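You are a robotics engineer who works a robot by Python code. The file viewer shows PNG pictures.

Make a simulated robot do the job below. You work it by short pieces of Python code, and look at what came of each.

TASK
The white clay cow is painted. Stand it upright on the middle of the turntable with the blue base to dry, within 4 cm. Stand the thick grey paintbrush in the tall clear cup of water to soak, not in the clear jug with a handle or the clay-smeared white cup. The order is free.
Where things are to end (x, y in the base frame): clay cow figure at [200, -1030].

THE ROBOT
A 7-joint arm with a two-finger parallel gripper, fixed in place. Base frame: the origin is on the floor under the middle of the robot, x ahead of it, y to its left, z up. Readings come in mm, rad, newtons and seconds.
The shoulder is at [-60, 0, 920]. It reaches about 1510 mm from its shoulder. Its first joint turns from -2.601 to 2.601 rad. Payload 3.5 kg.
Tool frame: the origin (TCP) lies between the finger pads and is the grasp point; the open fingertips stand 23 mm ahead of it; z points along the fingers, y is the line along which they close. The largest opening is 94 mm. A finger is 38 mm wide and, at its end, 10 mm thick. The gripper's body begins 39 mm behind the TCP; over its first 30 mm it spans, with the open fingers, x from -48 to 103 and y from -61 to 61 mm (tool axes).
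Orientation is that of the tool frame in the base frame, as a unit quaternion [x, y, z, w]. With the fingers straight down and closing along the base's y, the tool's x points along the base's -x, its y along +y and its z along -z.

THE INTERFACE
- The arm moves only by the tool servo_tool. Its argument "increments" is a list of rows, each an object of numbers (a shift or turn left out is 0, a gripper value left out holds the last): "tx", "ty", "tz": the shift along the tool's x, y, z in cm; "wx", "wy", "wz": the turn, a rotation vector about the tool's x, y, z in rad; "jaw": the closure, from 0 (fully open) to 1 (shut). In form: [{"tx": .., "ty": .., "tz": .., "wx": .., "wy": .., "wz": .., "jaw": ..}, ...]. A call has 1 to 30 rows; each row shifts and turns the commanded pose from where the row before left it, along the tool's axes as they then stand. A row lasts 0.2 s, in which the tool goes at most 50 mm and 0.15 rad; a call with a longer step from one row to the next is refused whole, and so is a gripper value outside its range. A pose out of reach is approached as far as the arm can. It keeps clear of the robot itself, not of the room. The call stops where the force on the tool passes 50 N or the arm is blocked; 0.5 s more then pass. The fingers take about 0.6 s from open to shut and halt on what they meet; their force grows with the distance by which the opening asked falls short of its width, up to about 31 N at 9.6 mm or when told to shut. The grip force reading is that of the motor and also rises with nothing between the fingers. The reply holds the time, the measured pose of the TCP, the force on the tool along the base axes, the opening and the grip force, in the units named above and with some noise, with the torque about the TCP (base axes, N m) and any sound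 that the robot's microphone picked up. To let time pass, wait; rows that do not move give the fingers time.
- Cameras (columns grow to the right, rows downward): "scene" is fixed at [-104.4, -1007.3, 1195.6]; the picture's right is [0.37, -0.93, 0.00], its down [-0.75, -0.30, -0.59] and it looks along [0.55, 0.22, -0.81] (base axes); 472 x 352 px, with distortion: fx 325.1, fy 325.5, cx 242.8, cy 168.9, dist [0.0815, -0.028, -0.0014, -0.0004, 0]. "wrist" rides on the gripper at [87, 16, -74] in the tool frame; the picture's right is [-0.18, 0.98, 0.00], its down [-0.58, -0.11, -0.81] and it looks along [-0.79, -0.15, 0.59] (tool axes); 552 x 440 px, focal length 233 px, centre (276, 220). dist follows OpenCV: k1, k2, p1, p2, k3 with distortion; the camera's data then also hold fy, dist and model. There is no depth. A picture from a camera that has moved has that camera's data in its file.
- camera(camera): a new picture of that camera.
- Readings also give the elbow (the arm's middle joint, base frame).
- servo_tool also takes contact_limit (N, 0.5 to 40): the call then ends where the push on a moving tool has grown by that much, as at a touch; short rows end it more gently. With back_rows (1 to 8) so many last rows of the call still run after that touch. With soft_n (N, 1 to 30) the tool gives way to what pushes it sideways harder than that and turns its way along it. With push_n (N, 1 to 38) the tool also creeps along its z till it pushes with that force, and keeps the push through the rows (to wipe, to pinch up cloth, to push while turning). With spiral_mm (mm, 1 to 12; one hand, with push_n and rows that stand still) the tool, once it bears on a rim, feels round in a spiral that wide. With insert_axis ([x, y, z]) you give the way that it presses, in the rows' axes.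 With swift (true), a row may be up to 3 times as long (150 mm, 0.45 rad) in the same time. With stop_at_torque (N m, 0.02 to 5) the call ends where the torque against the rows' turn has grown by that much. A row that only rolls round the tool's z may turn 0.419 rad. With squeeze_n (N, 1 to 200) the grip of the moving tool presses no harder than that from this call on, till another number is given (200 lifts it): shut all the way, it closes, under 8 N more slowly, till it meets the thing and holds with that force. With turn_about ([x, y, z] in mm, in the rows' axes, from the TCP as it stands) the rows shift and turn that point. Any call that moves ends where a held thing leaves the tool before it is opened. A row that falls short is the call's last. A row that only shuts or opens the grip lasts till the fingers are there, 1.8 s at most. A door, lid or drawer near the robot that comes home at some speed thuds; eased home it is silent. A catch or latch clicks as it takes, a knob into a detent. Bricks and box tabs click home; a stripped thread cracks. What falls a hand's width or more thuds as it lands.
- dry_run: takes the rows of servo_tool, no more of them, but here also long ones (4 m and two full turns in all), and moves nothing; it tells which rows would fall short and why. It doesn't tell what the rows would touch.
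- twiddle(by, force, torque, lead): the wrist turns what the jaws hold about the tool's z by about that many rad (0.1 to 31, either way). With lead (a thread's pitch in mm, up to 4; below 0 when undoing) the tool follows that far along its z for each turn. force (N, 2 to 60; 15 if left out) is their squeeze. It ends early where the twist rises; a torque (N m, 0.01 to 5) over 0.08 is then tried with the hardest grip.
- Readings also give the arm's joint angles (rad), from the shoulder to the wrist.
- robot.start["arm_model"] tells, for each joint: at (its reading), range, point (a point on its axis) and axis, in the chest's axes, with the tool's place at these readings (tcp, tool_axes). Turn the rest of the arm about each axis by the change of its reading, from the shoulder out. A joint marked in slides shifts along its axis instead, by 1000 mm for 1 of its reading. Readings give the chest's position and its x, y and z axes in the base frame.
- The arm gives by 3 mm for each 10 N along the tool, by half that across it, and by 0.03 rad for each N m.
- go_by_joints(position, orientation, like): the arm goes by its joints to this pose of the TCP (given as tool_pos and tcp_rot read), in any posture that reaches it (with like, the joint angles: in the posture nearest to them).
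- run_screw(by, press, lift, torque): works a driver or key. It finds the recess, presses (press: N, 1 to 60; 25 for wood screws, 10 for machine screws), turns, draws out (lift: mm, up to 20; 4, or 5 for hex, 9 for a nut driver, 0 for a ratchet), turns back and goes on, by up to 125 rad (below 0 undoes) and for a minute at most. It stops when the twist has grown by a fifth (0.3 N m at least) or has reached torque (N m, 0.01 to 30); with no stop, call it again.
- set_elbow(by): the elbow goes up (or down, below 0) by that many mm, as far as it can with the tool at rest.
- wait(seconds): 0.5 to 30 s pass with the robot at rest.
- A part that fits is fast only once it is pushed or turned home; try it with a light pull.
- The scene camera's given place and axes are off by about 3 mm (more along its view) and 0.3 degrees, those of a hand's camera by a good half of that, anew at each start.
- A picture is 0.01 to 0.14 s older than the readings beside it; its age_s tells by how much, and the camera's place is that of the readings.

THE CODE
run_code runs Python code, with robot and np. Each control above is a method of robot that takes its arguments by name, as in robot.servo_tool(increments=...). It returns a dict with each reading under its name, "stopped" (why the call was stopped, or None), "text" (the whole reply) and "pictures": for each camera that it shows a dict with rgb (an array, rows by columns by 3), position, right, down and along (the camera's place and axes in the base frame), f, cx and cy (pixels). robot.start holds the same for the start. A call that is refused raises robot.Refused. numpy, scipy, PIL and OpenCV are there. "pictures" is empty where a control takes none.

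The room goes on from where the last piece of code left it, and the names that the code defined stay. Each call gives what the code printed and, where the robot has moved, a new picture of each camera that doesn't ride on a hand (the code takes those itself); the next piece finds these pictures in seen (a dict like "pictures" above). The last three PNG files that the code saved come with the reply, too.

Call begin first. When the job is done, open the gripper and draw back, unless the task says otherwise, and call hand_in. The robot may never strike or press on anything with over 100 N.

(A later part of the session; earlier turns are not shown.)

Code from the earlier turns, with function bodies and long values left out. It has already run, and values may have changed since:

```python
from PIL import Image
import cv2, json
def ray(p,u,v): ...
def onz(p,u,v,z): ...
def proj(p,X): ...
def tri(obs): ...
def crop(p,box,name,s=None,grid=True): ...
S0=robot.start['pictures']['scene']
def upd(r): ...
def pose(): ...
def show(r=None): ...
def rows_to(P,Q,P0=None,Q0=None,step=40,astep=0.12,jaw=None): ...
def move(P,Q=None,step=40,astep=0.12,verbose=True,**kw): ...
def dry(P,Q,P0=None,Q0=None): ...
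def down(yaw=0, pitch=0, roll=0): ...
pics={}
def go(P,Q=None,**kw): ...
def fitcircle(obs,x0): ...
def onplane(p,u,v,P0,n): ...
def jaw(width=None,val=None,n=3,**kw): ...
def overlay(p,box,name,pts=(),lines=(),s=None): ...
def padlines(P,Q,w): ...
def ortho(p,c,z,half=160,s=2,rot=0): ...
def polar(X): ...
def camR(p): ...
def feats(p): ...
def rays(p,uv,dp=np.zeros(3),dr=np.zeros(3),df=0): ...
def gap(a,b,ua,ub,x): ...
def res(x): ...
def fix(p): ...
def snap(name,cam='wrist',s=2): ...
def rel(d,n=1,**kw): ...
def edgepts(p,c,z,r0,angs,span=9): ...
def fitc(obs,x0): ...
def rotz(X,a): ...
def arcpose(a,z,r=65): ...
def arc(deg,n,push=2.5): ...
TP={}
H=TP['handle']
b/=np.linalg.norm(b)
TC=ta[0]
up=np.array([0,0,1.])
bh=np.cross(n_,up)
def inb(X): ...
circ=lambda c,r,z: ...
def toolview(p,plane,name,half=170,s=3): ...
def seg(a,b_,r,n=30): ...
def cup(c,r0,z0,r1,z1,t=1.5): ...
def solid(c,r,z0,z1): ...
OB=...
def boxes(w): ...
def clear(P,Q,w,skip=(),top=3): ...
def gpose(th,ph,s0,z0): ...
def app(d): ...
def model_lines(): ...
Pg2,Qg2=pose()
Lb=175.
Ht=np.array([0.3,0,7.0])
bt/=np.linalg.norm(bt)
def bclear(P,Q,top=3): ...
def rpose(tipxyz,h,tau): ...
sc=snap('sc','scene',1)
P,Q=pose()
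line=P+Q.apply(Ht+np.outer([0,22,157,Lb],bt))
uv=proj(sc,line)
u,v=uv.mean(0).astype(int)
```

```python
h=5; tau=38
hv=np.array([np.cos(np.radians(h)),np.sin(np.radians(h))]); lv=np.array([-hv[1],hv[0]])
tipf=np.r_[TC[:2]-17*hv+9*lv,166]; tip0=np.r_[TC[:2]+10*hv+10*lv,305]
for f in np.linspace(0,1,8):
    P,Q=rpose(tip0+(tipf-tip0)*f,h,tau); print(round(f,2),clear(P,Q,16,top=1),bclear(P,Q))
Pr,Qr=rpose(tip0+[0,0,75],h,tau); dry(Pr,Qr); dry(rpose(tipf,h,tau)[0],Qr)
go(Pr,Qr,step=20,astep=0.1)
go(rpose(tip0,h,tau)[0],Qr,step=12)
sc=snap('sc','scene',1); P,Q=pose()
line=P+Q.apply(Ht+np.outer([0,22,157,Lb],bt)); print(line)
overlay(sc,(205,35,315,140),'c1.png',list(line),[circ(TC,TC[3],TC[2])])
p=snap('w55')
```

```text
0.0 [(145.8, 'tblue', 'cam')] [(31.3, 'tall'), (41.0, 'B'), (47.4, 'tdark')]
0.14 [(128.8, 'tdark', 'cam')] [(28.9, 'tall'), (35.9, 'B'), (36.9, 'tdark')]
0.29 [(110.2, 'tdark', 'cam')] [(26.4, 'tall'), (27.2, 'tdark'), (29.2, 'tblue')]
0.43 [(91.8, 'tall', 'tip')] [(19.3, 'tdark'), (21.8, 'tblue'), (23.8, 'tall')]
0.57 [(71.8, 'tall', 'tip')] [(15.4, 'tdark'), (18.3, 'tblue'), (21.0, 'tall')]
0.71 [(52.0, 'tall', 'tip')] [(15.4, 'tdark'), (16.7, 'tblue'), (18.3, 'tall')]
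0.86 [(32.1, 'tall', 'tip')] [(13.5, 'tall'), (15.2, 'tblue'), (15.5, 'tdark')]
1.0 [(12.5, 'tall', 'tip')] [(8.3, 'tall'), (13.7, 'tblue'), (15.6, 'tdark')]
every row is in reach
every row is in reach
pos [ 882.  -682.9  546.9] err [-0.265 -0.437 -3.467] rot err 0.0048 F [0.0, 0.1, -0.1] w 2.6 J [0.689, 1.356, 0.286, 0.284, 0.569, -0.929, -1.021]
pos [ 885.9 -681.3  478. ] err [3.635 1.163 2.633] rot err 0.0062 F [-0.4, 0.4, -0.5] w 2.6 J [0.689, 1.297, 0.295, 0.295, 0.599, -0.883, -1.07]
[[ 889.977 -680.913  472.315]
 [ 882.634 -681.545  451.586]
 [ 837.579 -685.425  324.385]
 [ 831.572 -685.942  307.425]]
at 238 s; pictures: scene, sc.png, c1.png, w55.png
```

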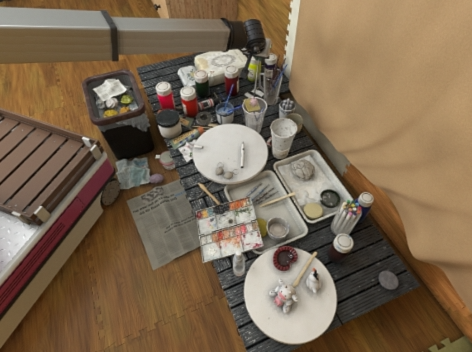

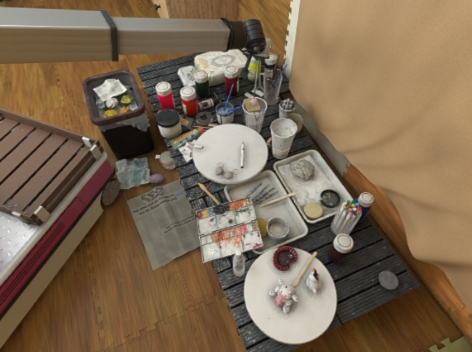

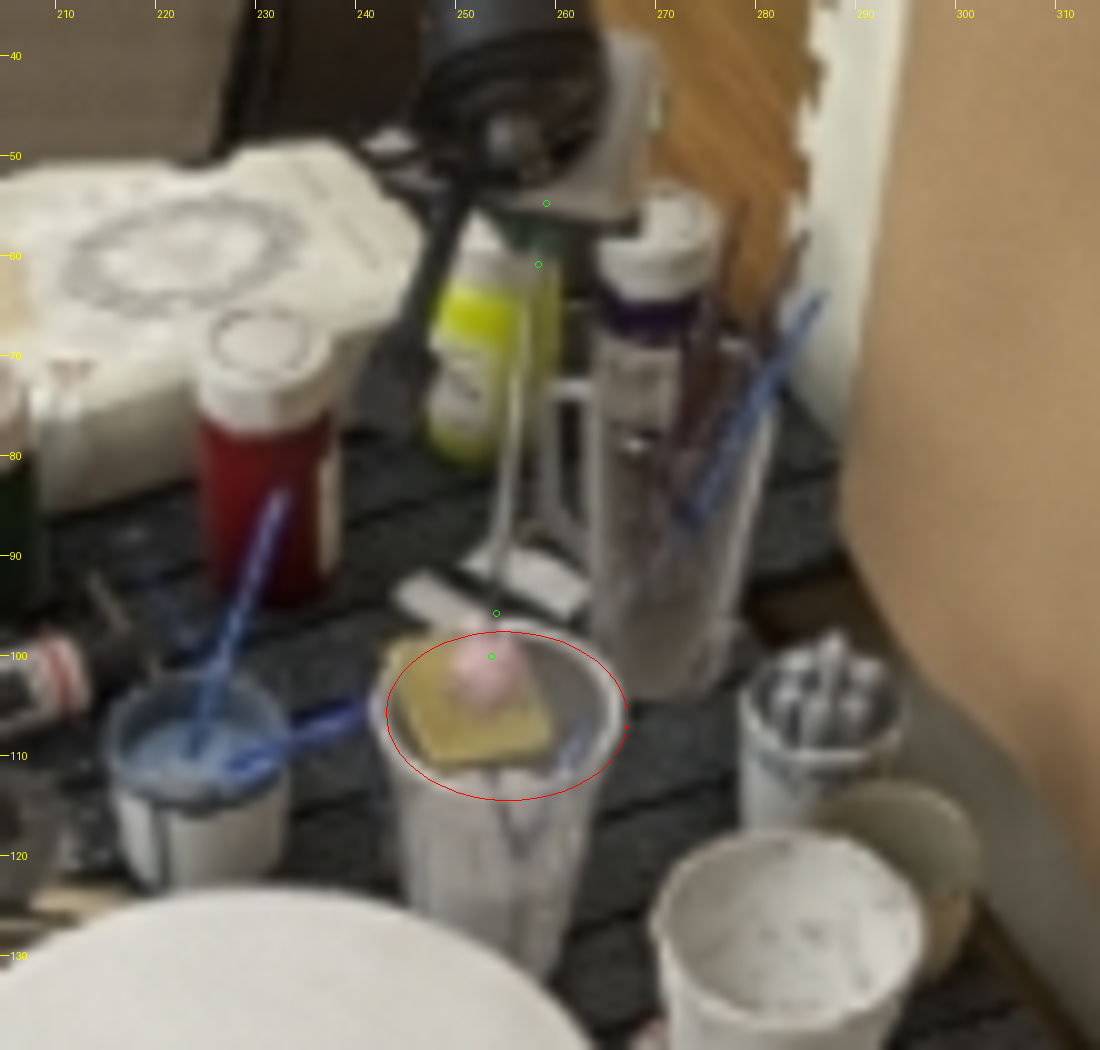

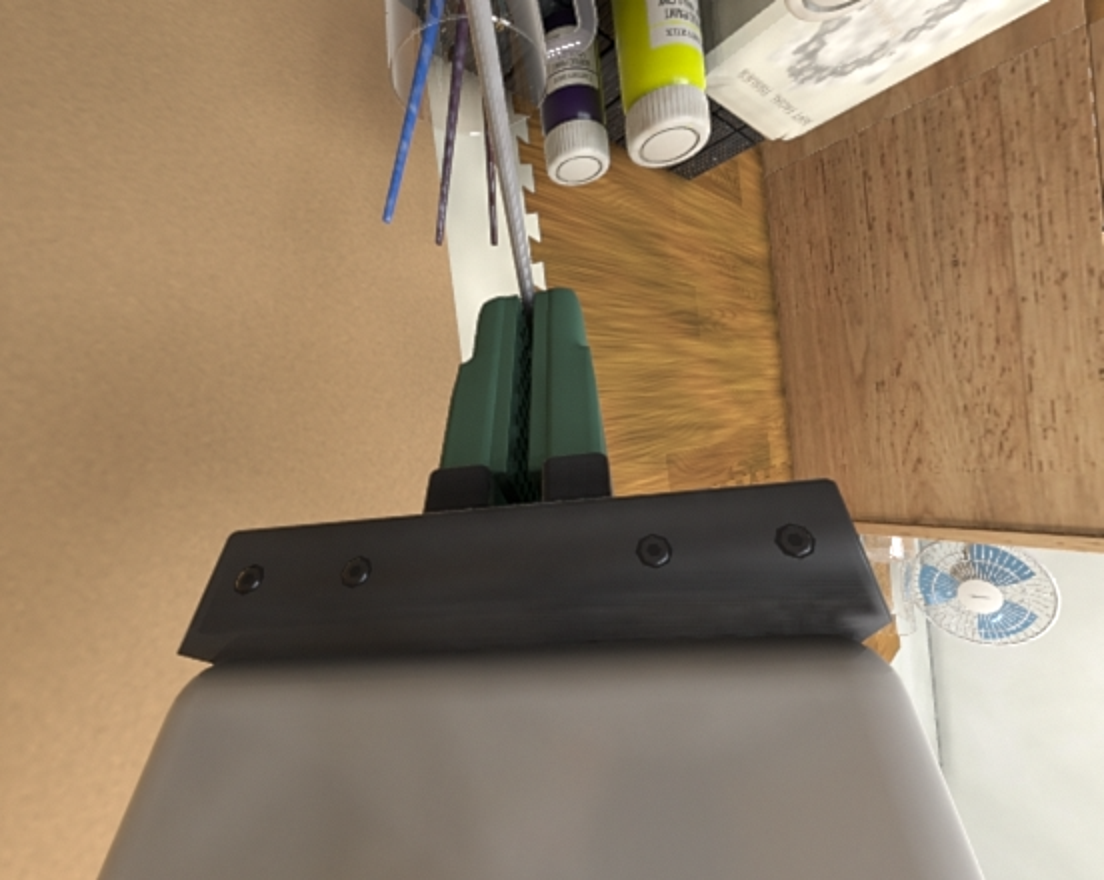

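```python
def tipnow():
    P,Q=pose(); return P+Q.apply(Ht+Lb*bt)
go(rpose(tip0+(tipf-tip0)*0.5,h,tau)[0],Qr,step=8,contact_limit=2.5); print(tipnow())
p=snap('w56')
go(rpose(tip0+(tipf-tip0)*0.9,h,tau)[0],Qr,step=6,contact_limit=2.5); print(tipnow())
p=snap('w57'); P,Q=pose()
overlay(p,(120,0,420,260),'c1.png',[],[circ(TC,TC[3],TC[2]),P+Q.apply(Ht+np.outer(np.linspace(0,120,5),bt))])
```

```text
pos [ 867.7 -683.8  406.3] err [-1.16   0.338  0.433] rot err 0.0099 F [0.2, 0.2, 0.2] w 2.6 J [0.698, 1.232, 0.3, 0.298, 0.623, -0.833, -1.127]
[ 812.704 -690.334  236.001]
pos [ 857.5 -685.   350.3] err [-0.636  0.477  0.033] rot err 0.004 F [0.0, 0.1, 0.2] w 2.6 J [0.707, 1.187, 0.307, 0.305, 0.651, -0.803, -1.161]
[ 802.066 -689.333  180.073]
at 245 s; pictures: scene, w56.png, w57.png, c1.png
```

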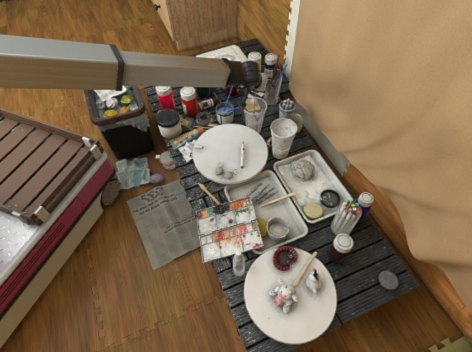

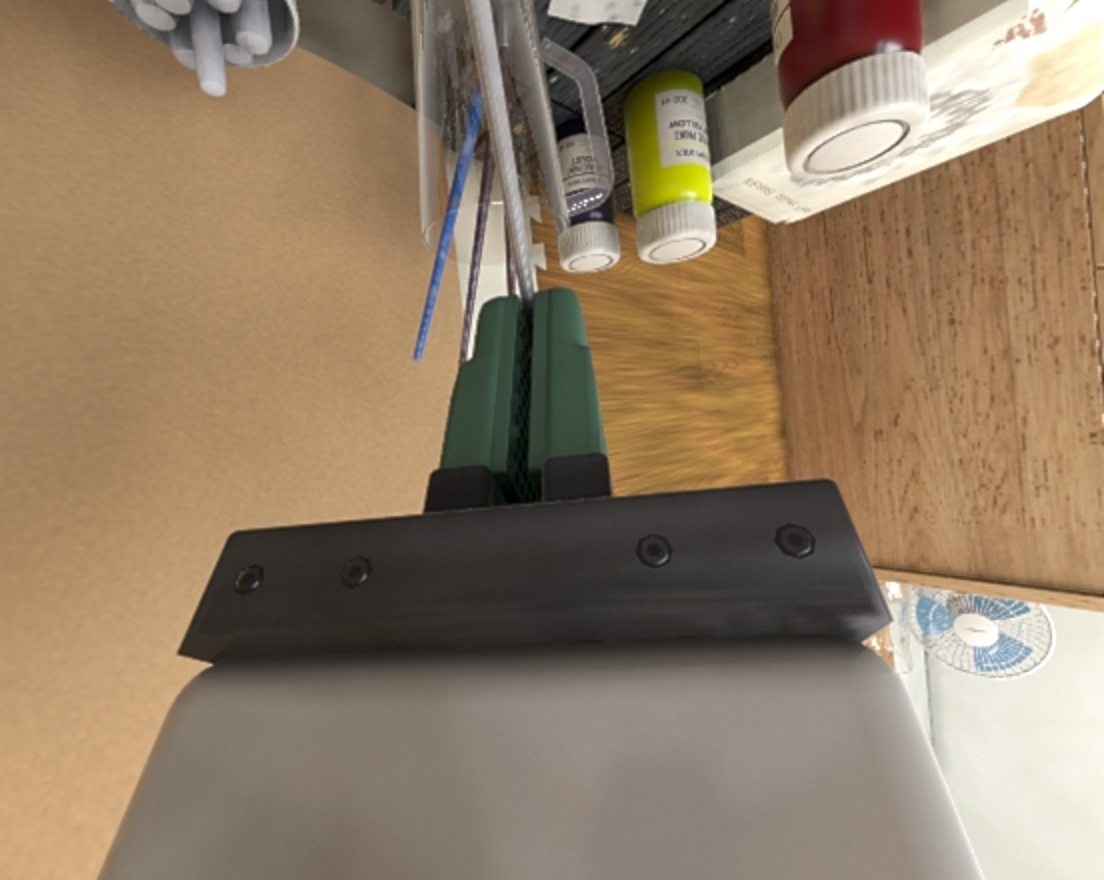

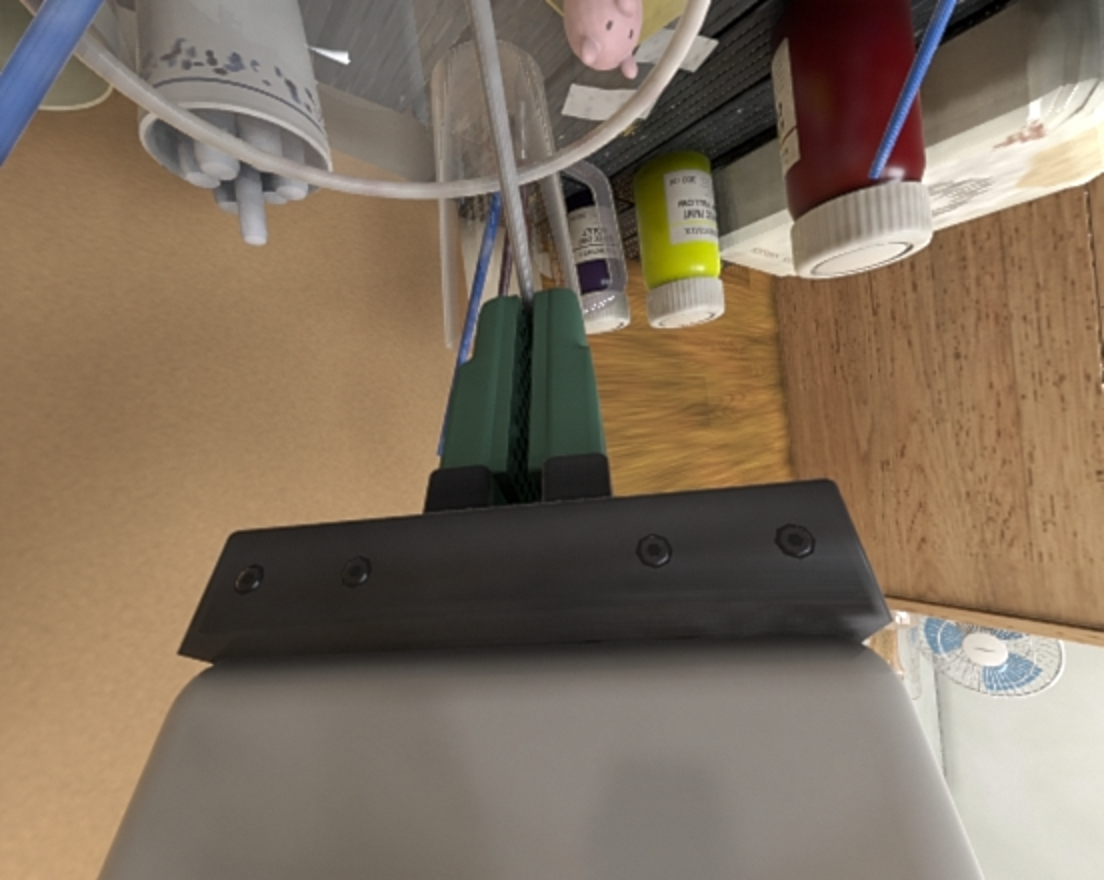

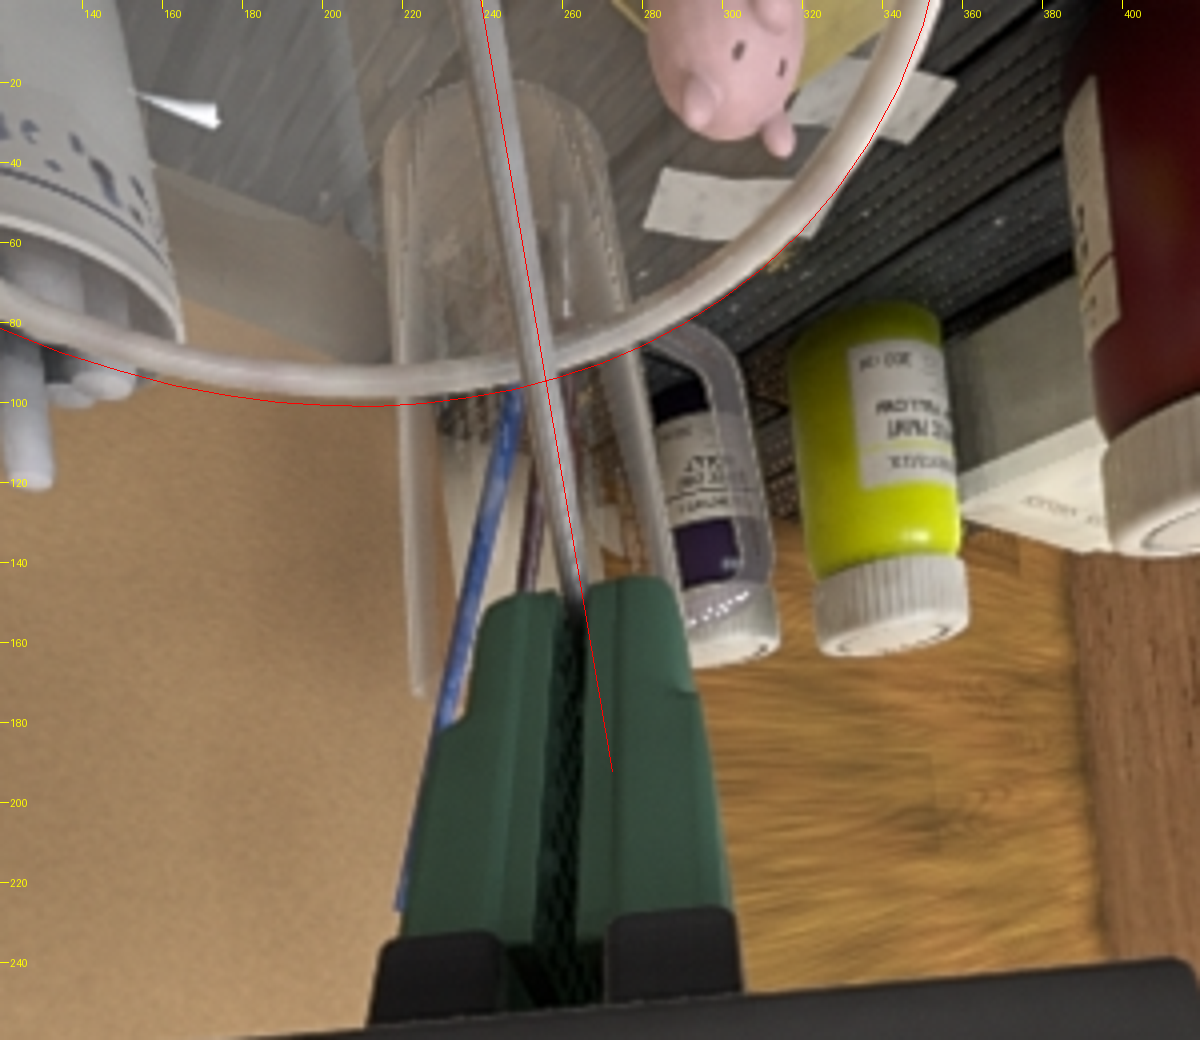

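```python
r=rel([0.5,0,-17],n=17,contact_limit=1.5)
r=upd(robot.wait(seconds=1)); print(r['text'].split('moment')[0]); print(tipnow(),clear(*pose(),16))
p=snap('w58')
```

```text
rel None [857.5, -685.9, 333.1] F [1.1, 0.5, -0.5] w 2.6 20.1
clock: 250.0
tool_pos: [857.5, -685.9, 333.1]
tcp_rot: [-0.04, 0.945, 0.015, 0.324]
contact_force: [0.2, -0.1, -0.1]
mean force: [0.03, 0.05, -0.02]

[ 802.066 -690.233  162.873] [(9.1, 'tall', 'tip'), (11.4, 'tall', 'tip'), (27.8, 'tall', 'fin')]
at 250 s; pictures: scene, w58.png
```

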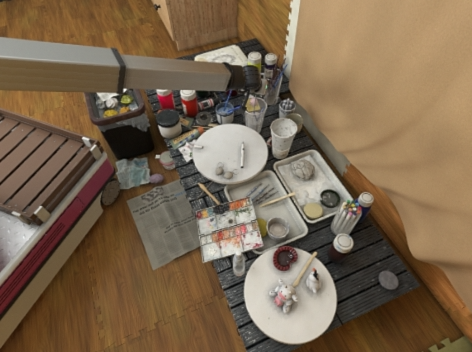

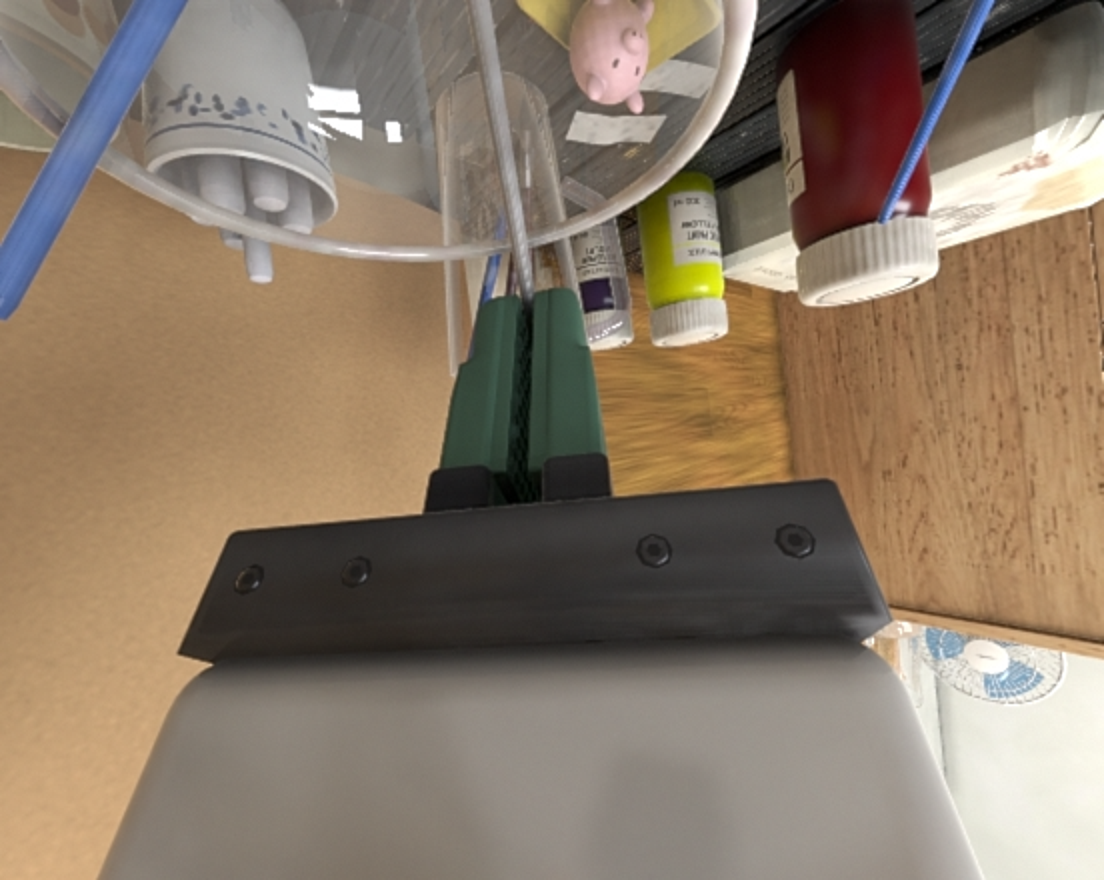

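```python
r=rel([0,0,-3],n=4,contact_limit=1.2)
r=upd(robot.wait(seconds=1)); print(r['text'].split('moment')[0]); print(tipnow(),clear(*pose(),16))
r=upd(robot.servo_tool(increments=[{'jaw':j} for j in (0.97,0.95,0.93,0.91,0.89,0.87,0.85,0.83,0.8,0.8,0.8)])); print(r['text'])
r=upd(robot.wait(seconds=1.5)); print(r['text'])
p=snap('w59')
```

```text
rel None [858.3, -686.0, 330.1] F [-1.3, -0.2, 0.5] w 2.6 19.8
clock: 252.2
tool_pos: [858.2, -685.9, 330.2]
tcp_rot: [-0.04, 0.945, 0.015, 0.324]
contact_force: [-0.7, 0.4, -0.2]
mean force: [0.04, -0.17, -0.17]

[ 802.766 -690.233  159.973] [(6.2, 'tall', 'tip'), (8.7, 'tall', 'tip'), (25.0, 'tall', 'fin')]
clock: 254.8
tool_pos: [858.1, -685.7, 330.6]
tcp_rot: [-0.039, 0.945, 0.015, 0.325]
contact_force: [0.1, 0.2, 0.7]
mean force: [0.14, -0.11, -0.03]
moment: [0.01, -0.04, 0.01]
grip_width: 18.9
grip_force: 0.0
joint angles: [0.707, 1.171, 0.311, 0.311, 0.665, -0.791, -1.176]
elbow: [682.2, -633.6, 508.0]
joints allow a turn about the tool's z of: [4.189, -1.745]
chest position: [-60.7, -0.7, 920.1]
chest axes: [[1.0, 0.0, 0.0002], [0.0, 1.0, 0.001], [-0.0002, -0.001, 1.0]]
clock: 256.3
tool_pos: [858.1, -685.7, 330.6]
tcp_rot: [-0.039, 0.945, 0.015, 0.325]
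contact_force: [0.7, 0.8, 0.6]
mean force: [-0.03, 0.1, 0.03]
moment: [0.02, 0.01, -0.01]
grip_width: 18.9
grip_force: 0.0
joint angles: [0.707, 1.171, 0.311, 0.311, 0.665, -0.791, -1.176]
elbow: [682.2, -633.6, 508.0]
chest position: [-60.7, -0.7, 920.1]
chest axes: [[1.0, 0.0, 0.0002], [0.0, 1.0, 0.001], [-0.0002, -0.001, 1.0]]
at 256 s; pictures: scene, w59.png
```

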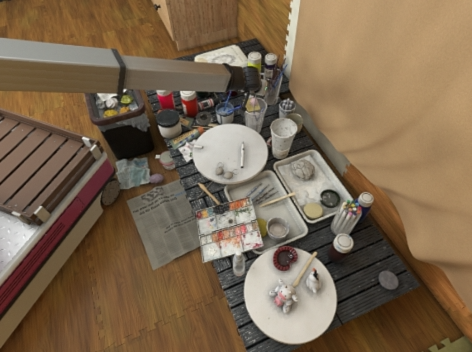

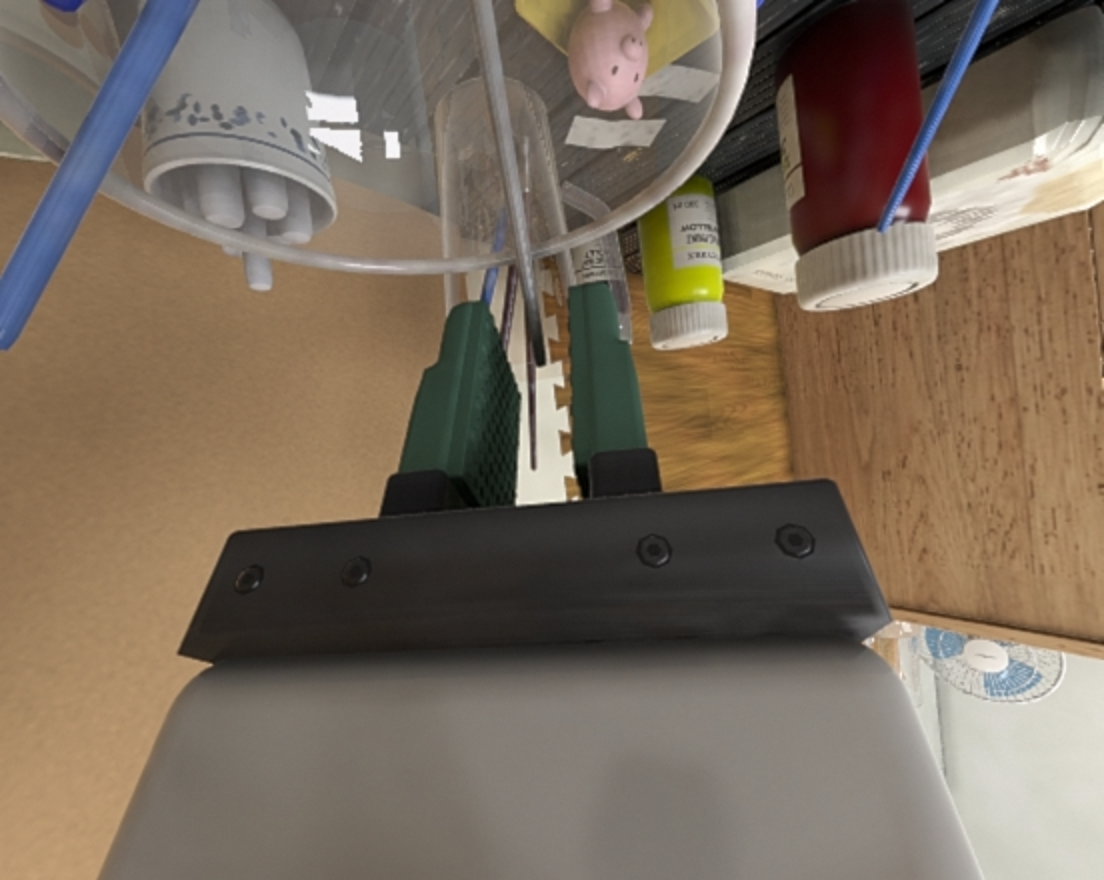

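```python
rel([0,0,40],n=6)
rel([-10,0,90],n=5)
jaw(94)
go([760,-660,450],down(-20,-8),step=25)
p=snap('w60')
go([790,-680,440],down(-10,-25),step=25)
p=snap('w61')
crop(pics['w60'],(170,90,380,250),'c1.png')
```

```text
rel None [855.7, -685.8, 371.3] F [-0.2, 0.6, -0.2] w 18.9 0.2
rel None [846.9, -683.9, 461.2] F [-0.4, 0.3, 0.0] w 18.9 0.1
jaw 94.0 0.1 [0.5, -0.6, 0.1] None
pos [ 761.2 -660.8  449.4] err [ 1.2 -0.8 -0.6] rot err 0.0045 F [-0.2, -0.7, -0.7] w 94.0 J [0.67, 1.3, 0.29, 0.288, -0.047, -1.429, -0.305]
pos [ 790.1 -681.3  440.9] err [ 0.1 -1.3  0.9] rot err 0.0034 F [0.7, -0.1, 0.4] w 94.0 J [0.644, 1.299, 0.33, 0.328, -0.194, -1.688, -0.456]
at 265 s; pictures: scene, w60.png, w61.png, c1.png
```

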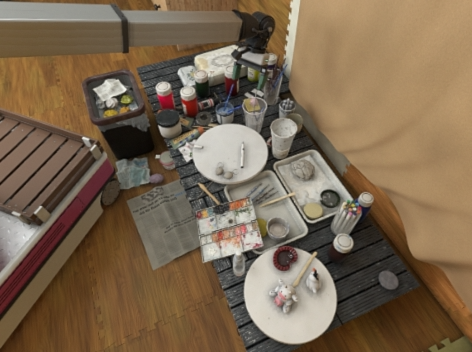

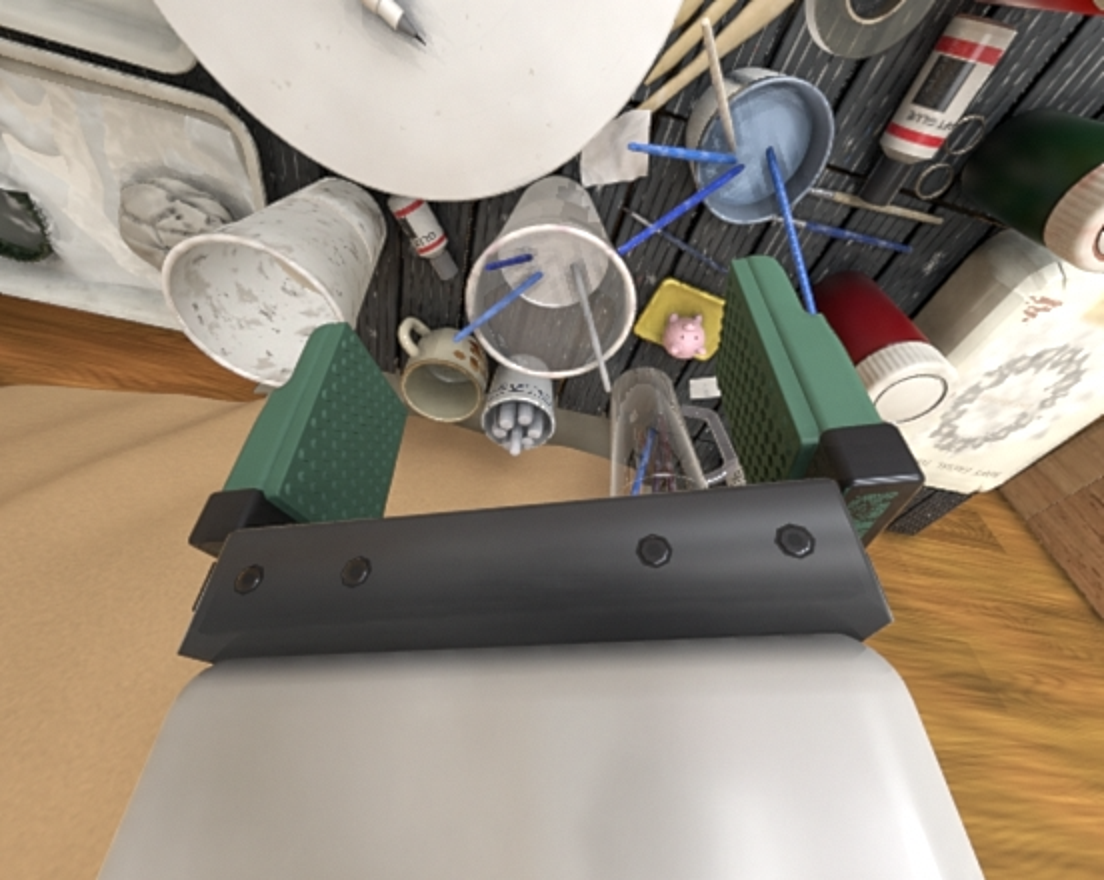

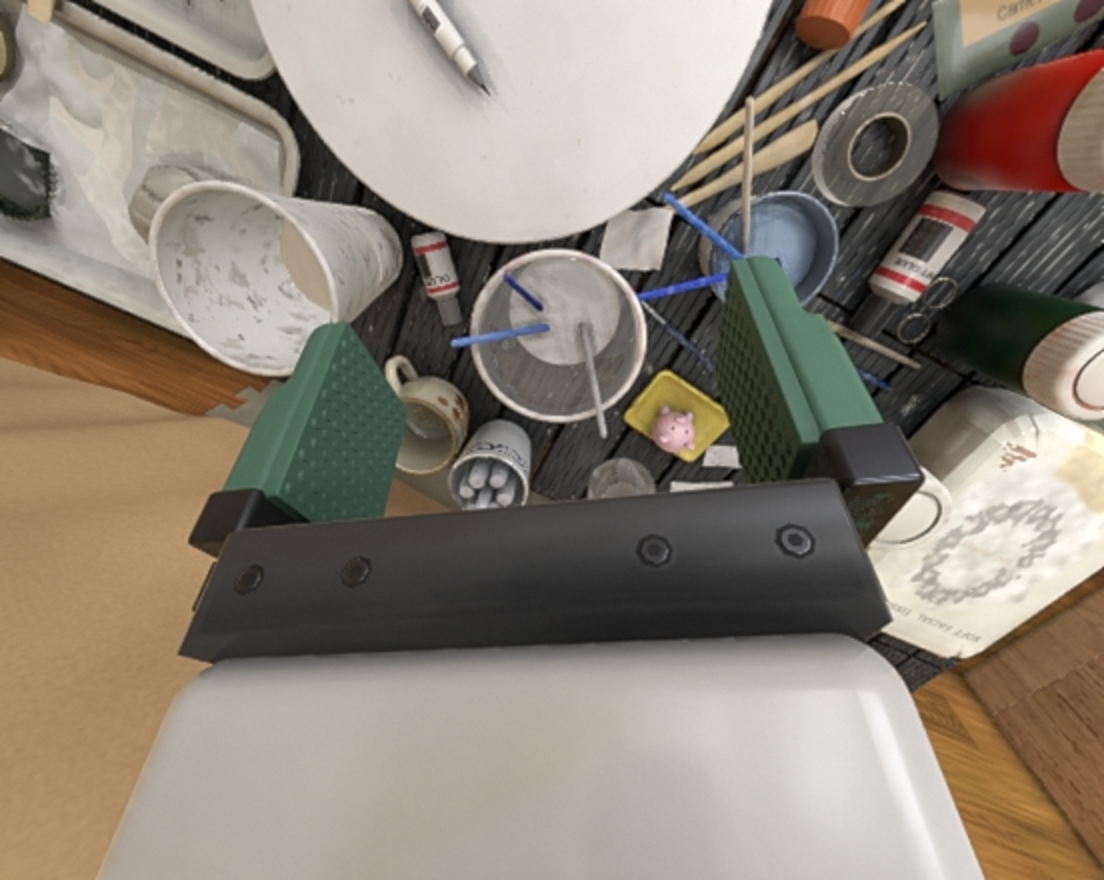

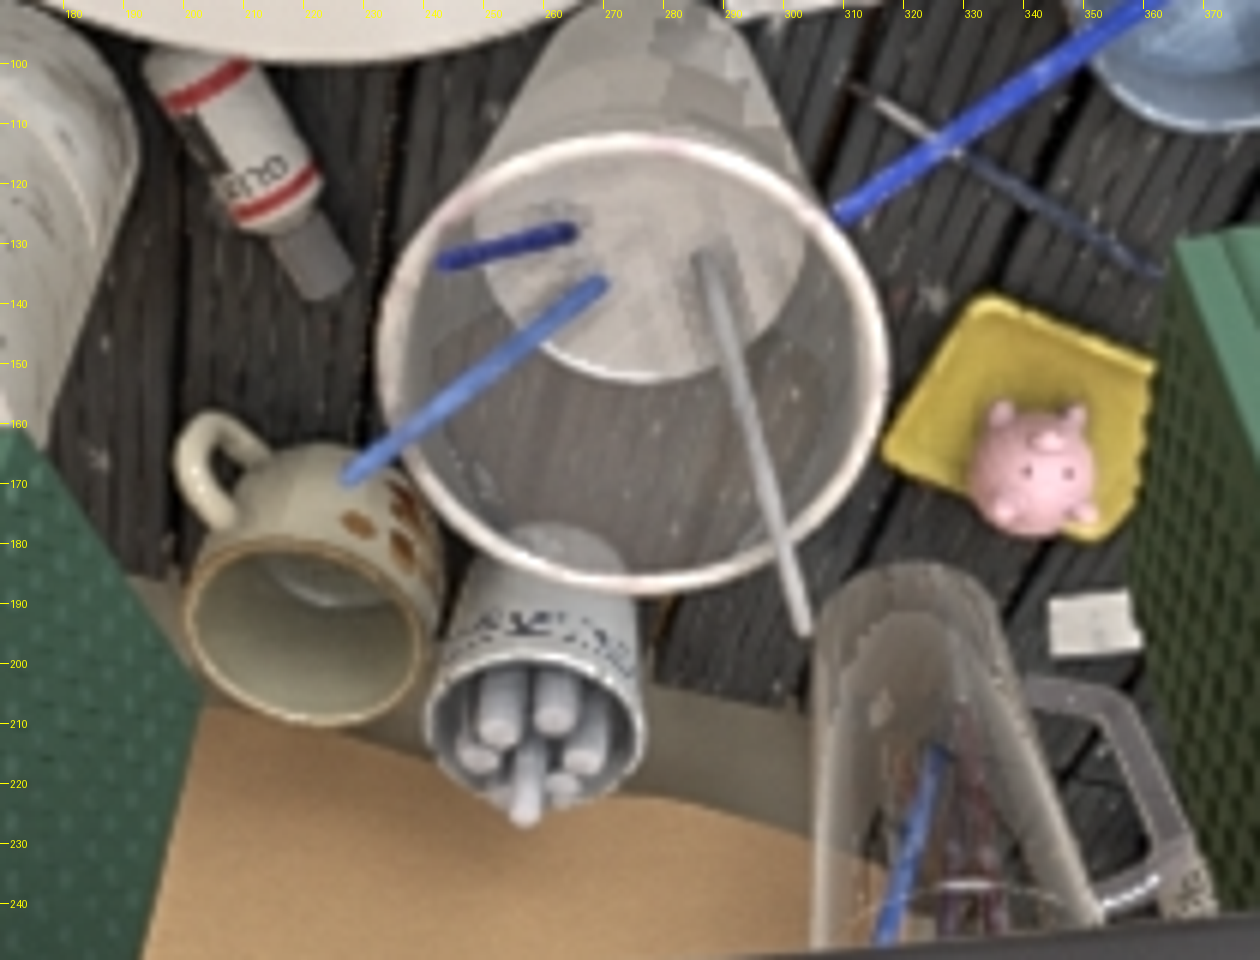

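```python
W60,W61=pics['w60'],pics['w61']
print('grey top',tri([(W60,303.3,195),(W61,302,217.5)]))
for k,o in dict(tallblue=[(W60,227,169),(W61,226,171.5)],talldark=[(W60,243,133.5),(W61,252.5,138)],A=[(W60,314.5,73),(W61,333,98)],cream=[(W60,353,10),(W61,375.5,50)]).items():
    print(k,tri(o)[0]-TP[k])
go([600,-700,540],down(0,0))
go([150,-1000,480],down(0,-10))
p=snap('w62')
e=onz(p,0,0,0)
go([22,-675,556],down(0,0))
r=upd(robot.wait(seconds=5)); show()
sc=snap('sc','scene',1)
box=(130,30,430,352)
M=Image.new('RGB',(1500,805))
for i,x in enumerate((S0,sc)): M.paste(Image.fromarray(x['rgb']).crop(box).resize((750,805),Image.BICUBIC),(i*750,0))
M.save('c1.png')
d=np.abs(cv2.GaussianBlur(S0['rgb'],(3,3),0).astype(int)-cv2.GaussianBlur(sc['rgb'],(3,3),0)).max(2)
Image.fromarray(np.clip(d*4,0,255).astype(np.uint8)).resize((1180,880)).save('c2.png')
```

```text
grey top (array([ 866.537, -686.257,  322.194]), [1.0772539385661064, 1.0772539385657591])
tallblue [ 1.577 -0.691 -3.253]
talldark [ 0.28  -0.809  0.608]
A [ 0.786 -0.284  1.115]
cream [ 0.611 -0.055 -2.113]
pos [ 599.6 -698.5  540.5] err [-0.4  1.5  0.5] rot err 0.0063 F [0.4, -0.1, -1.2] w 94.0 J [0.812, 1.36, 0.222, 0.222, -0.007, -1.36, -0.812]
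pos [ 149.5 -999.   478.3] err [-0.5  1.  -1.7] rot err 0.0076 F [1.1, 0.0, 1.4] w 94.0 J [1.335, 1.314, 0.262, 0.26, -0.171, -1.36, -1.3]
pos [  21.5 -674.1  551.5] err [-0.5  0.9 -4.5] rot err 0.0075 F [0.1, -0.8, 0.9] w 94.0 J [1.449, 1.292, 0.082, 0.082, -0.003, -1.285, -1.443]
{'clock': 278.7, 'stopped': None, 'tool_pos': [21.6, -674.1, 551.5], 'tcp_rot': [0.002, 1.0, -0.003, -0.001], 'contact_force': [0.6, -0.4, 1.1], 'moment': [0.02, 0.0, 0.0], 'grip_width': 94.0, 'grip_force': 0.0, 'joint angles': [1.449, 1.292, 0.082, 0.082, -0.003, -1.285, -1.443]}
at 279 s; pictures: scene, sc.png, c1.png, c2.png
```

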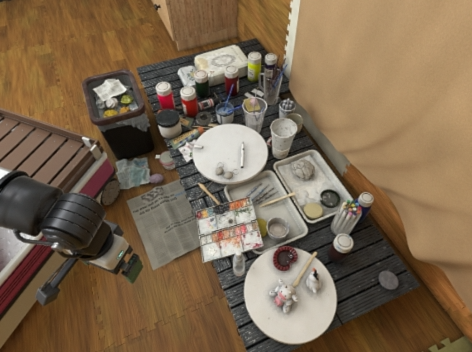

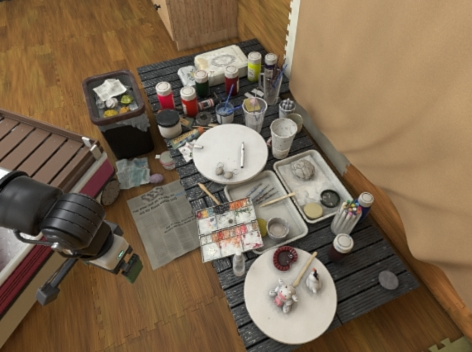

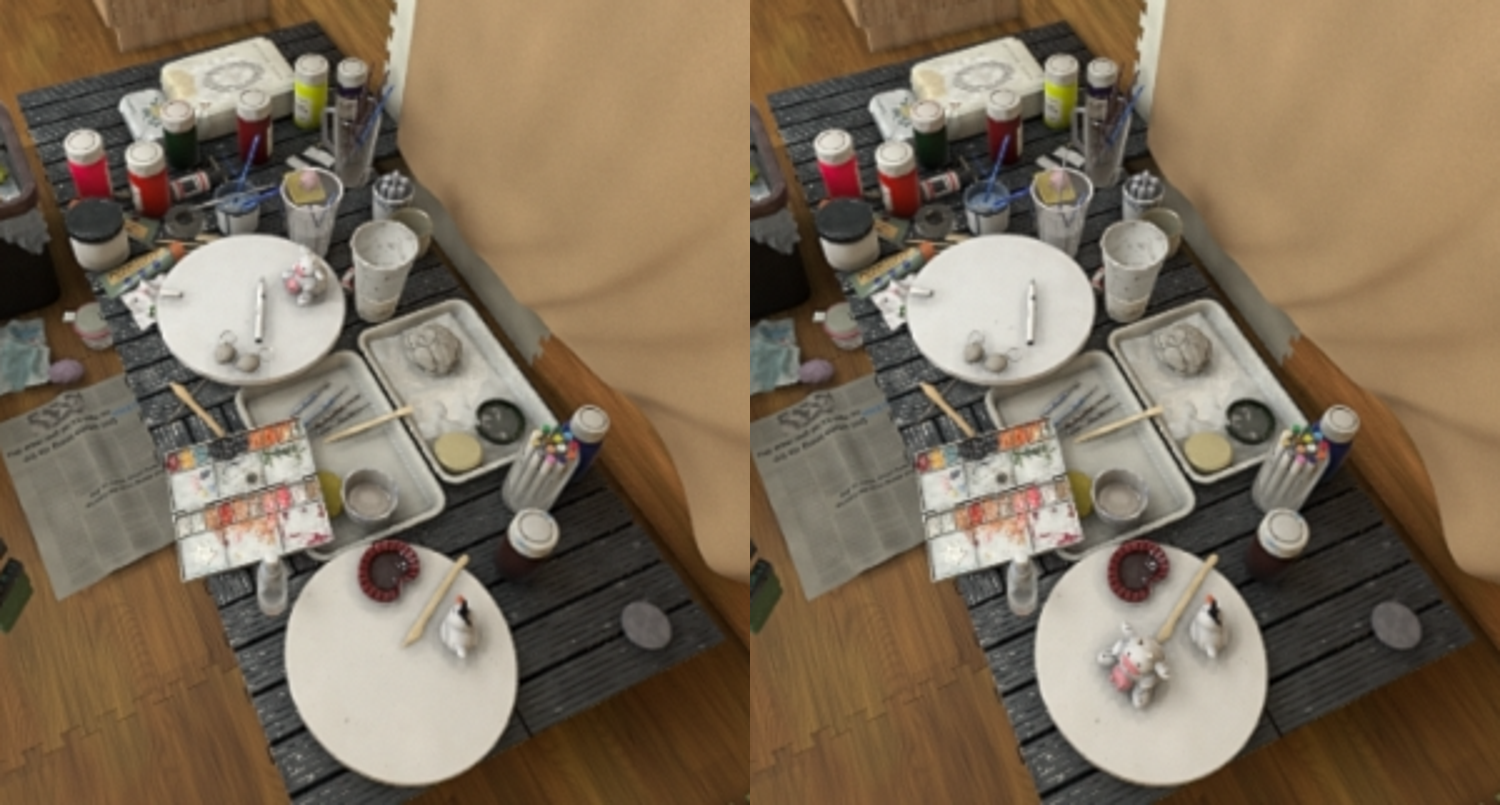

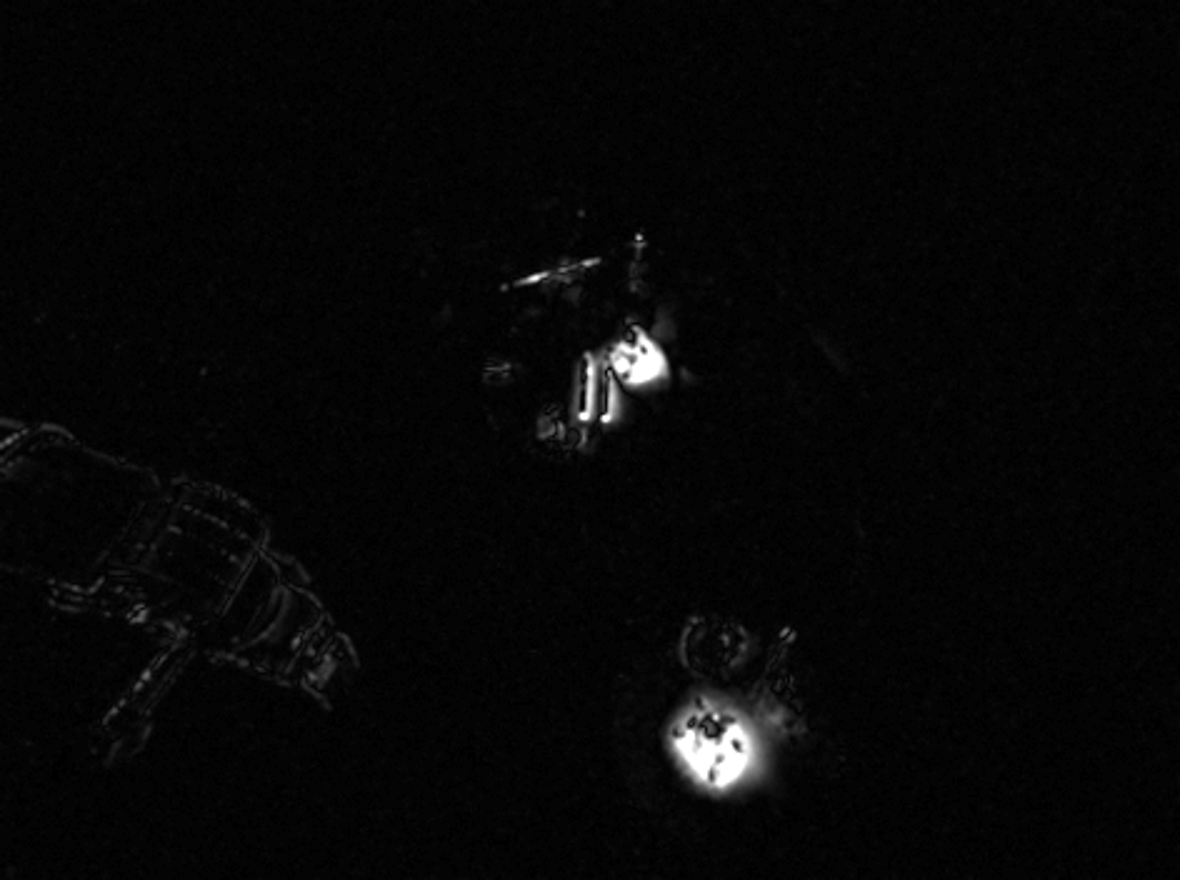

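Request:
hand_in()

```text
Handed in.
```

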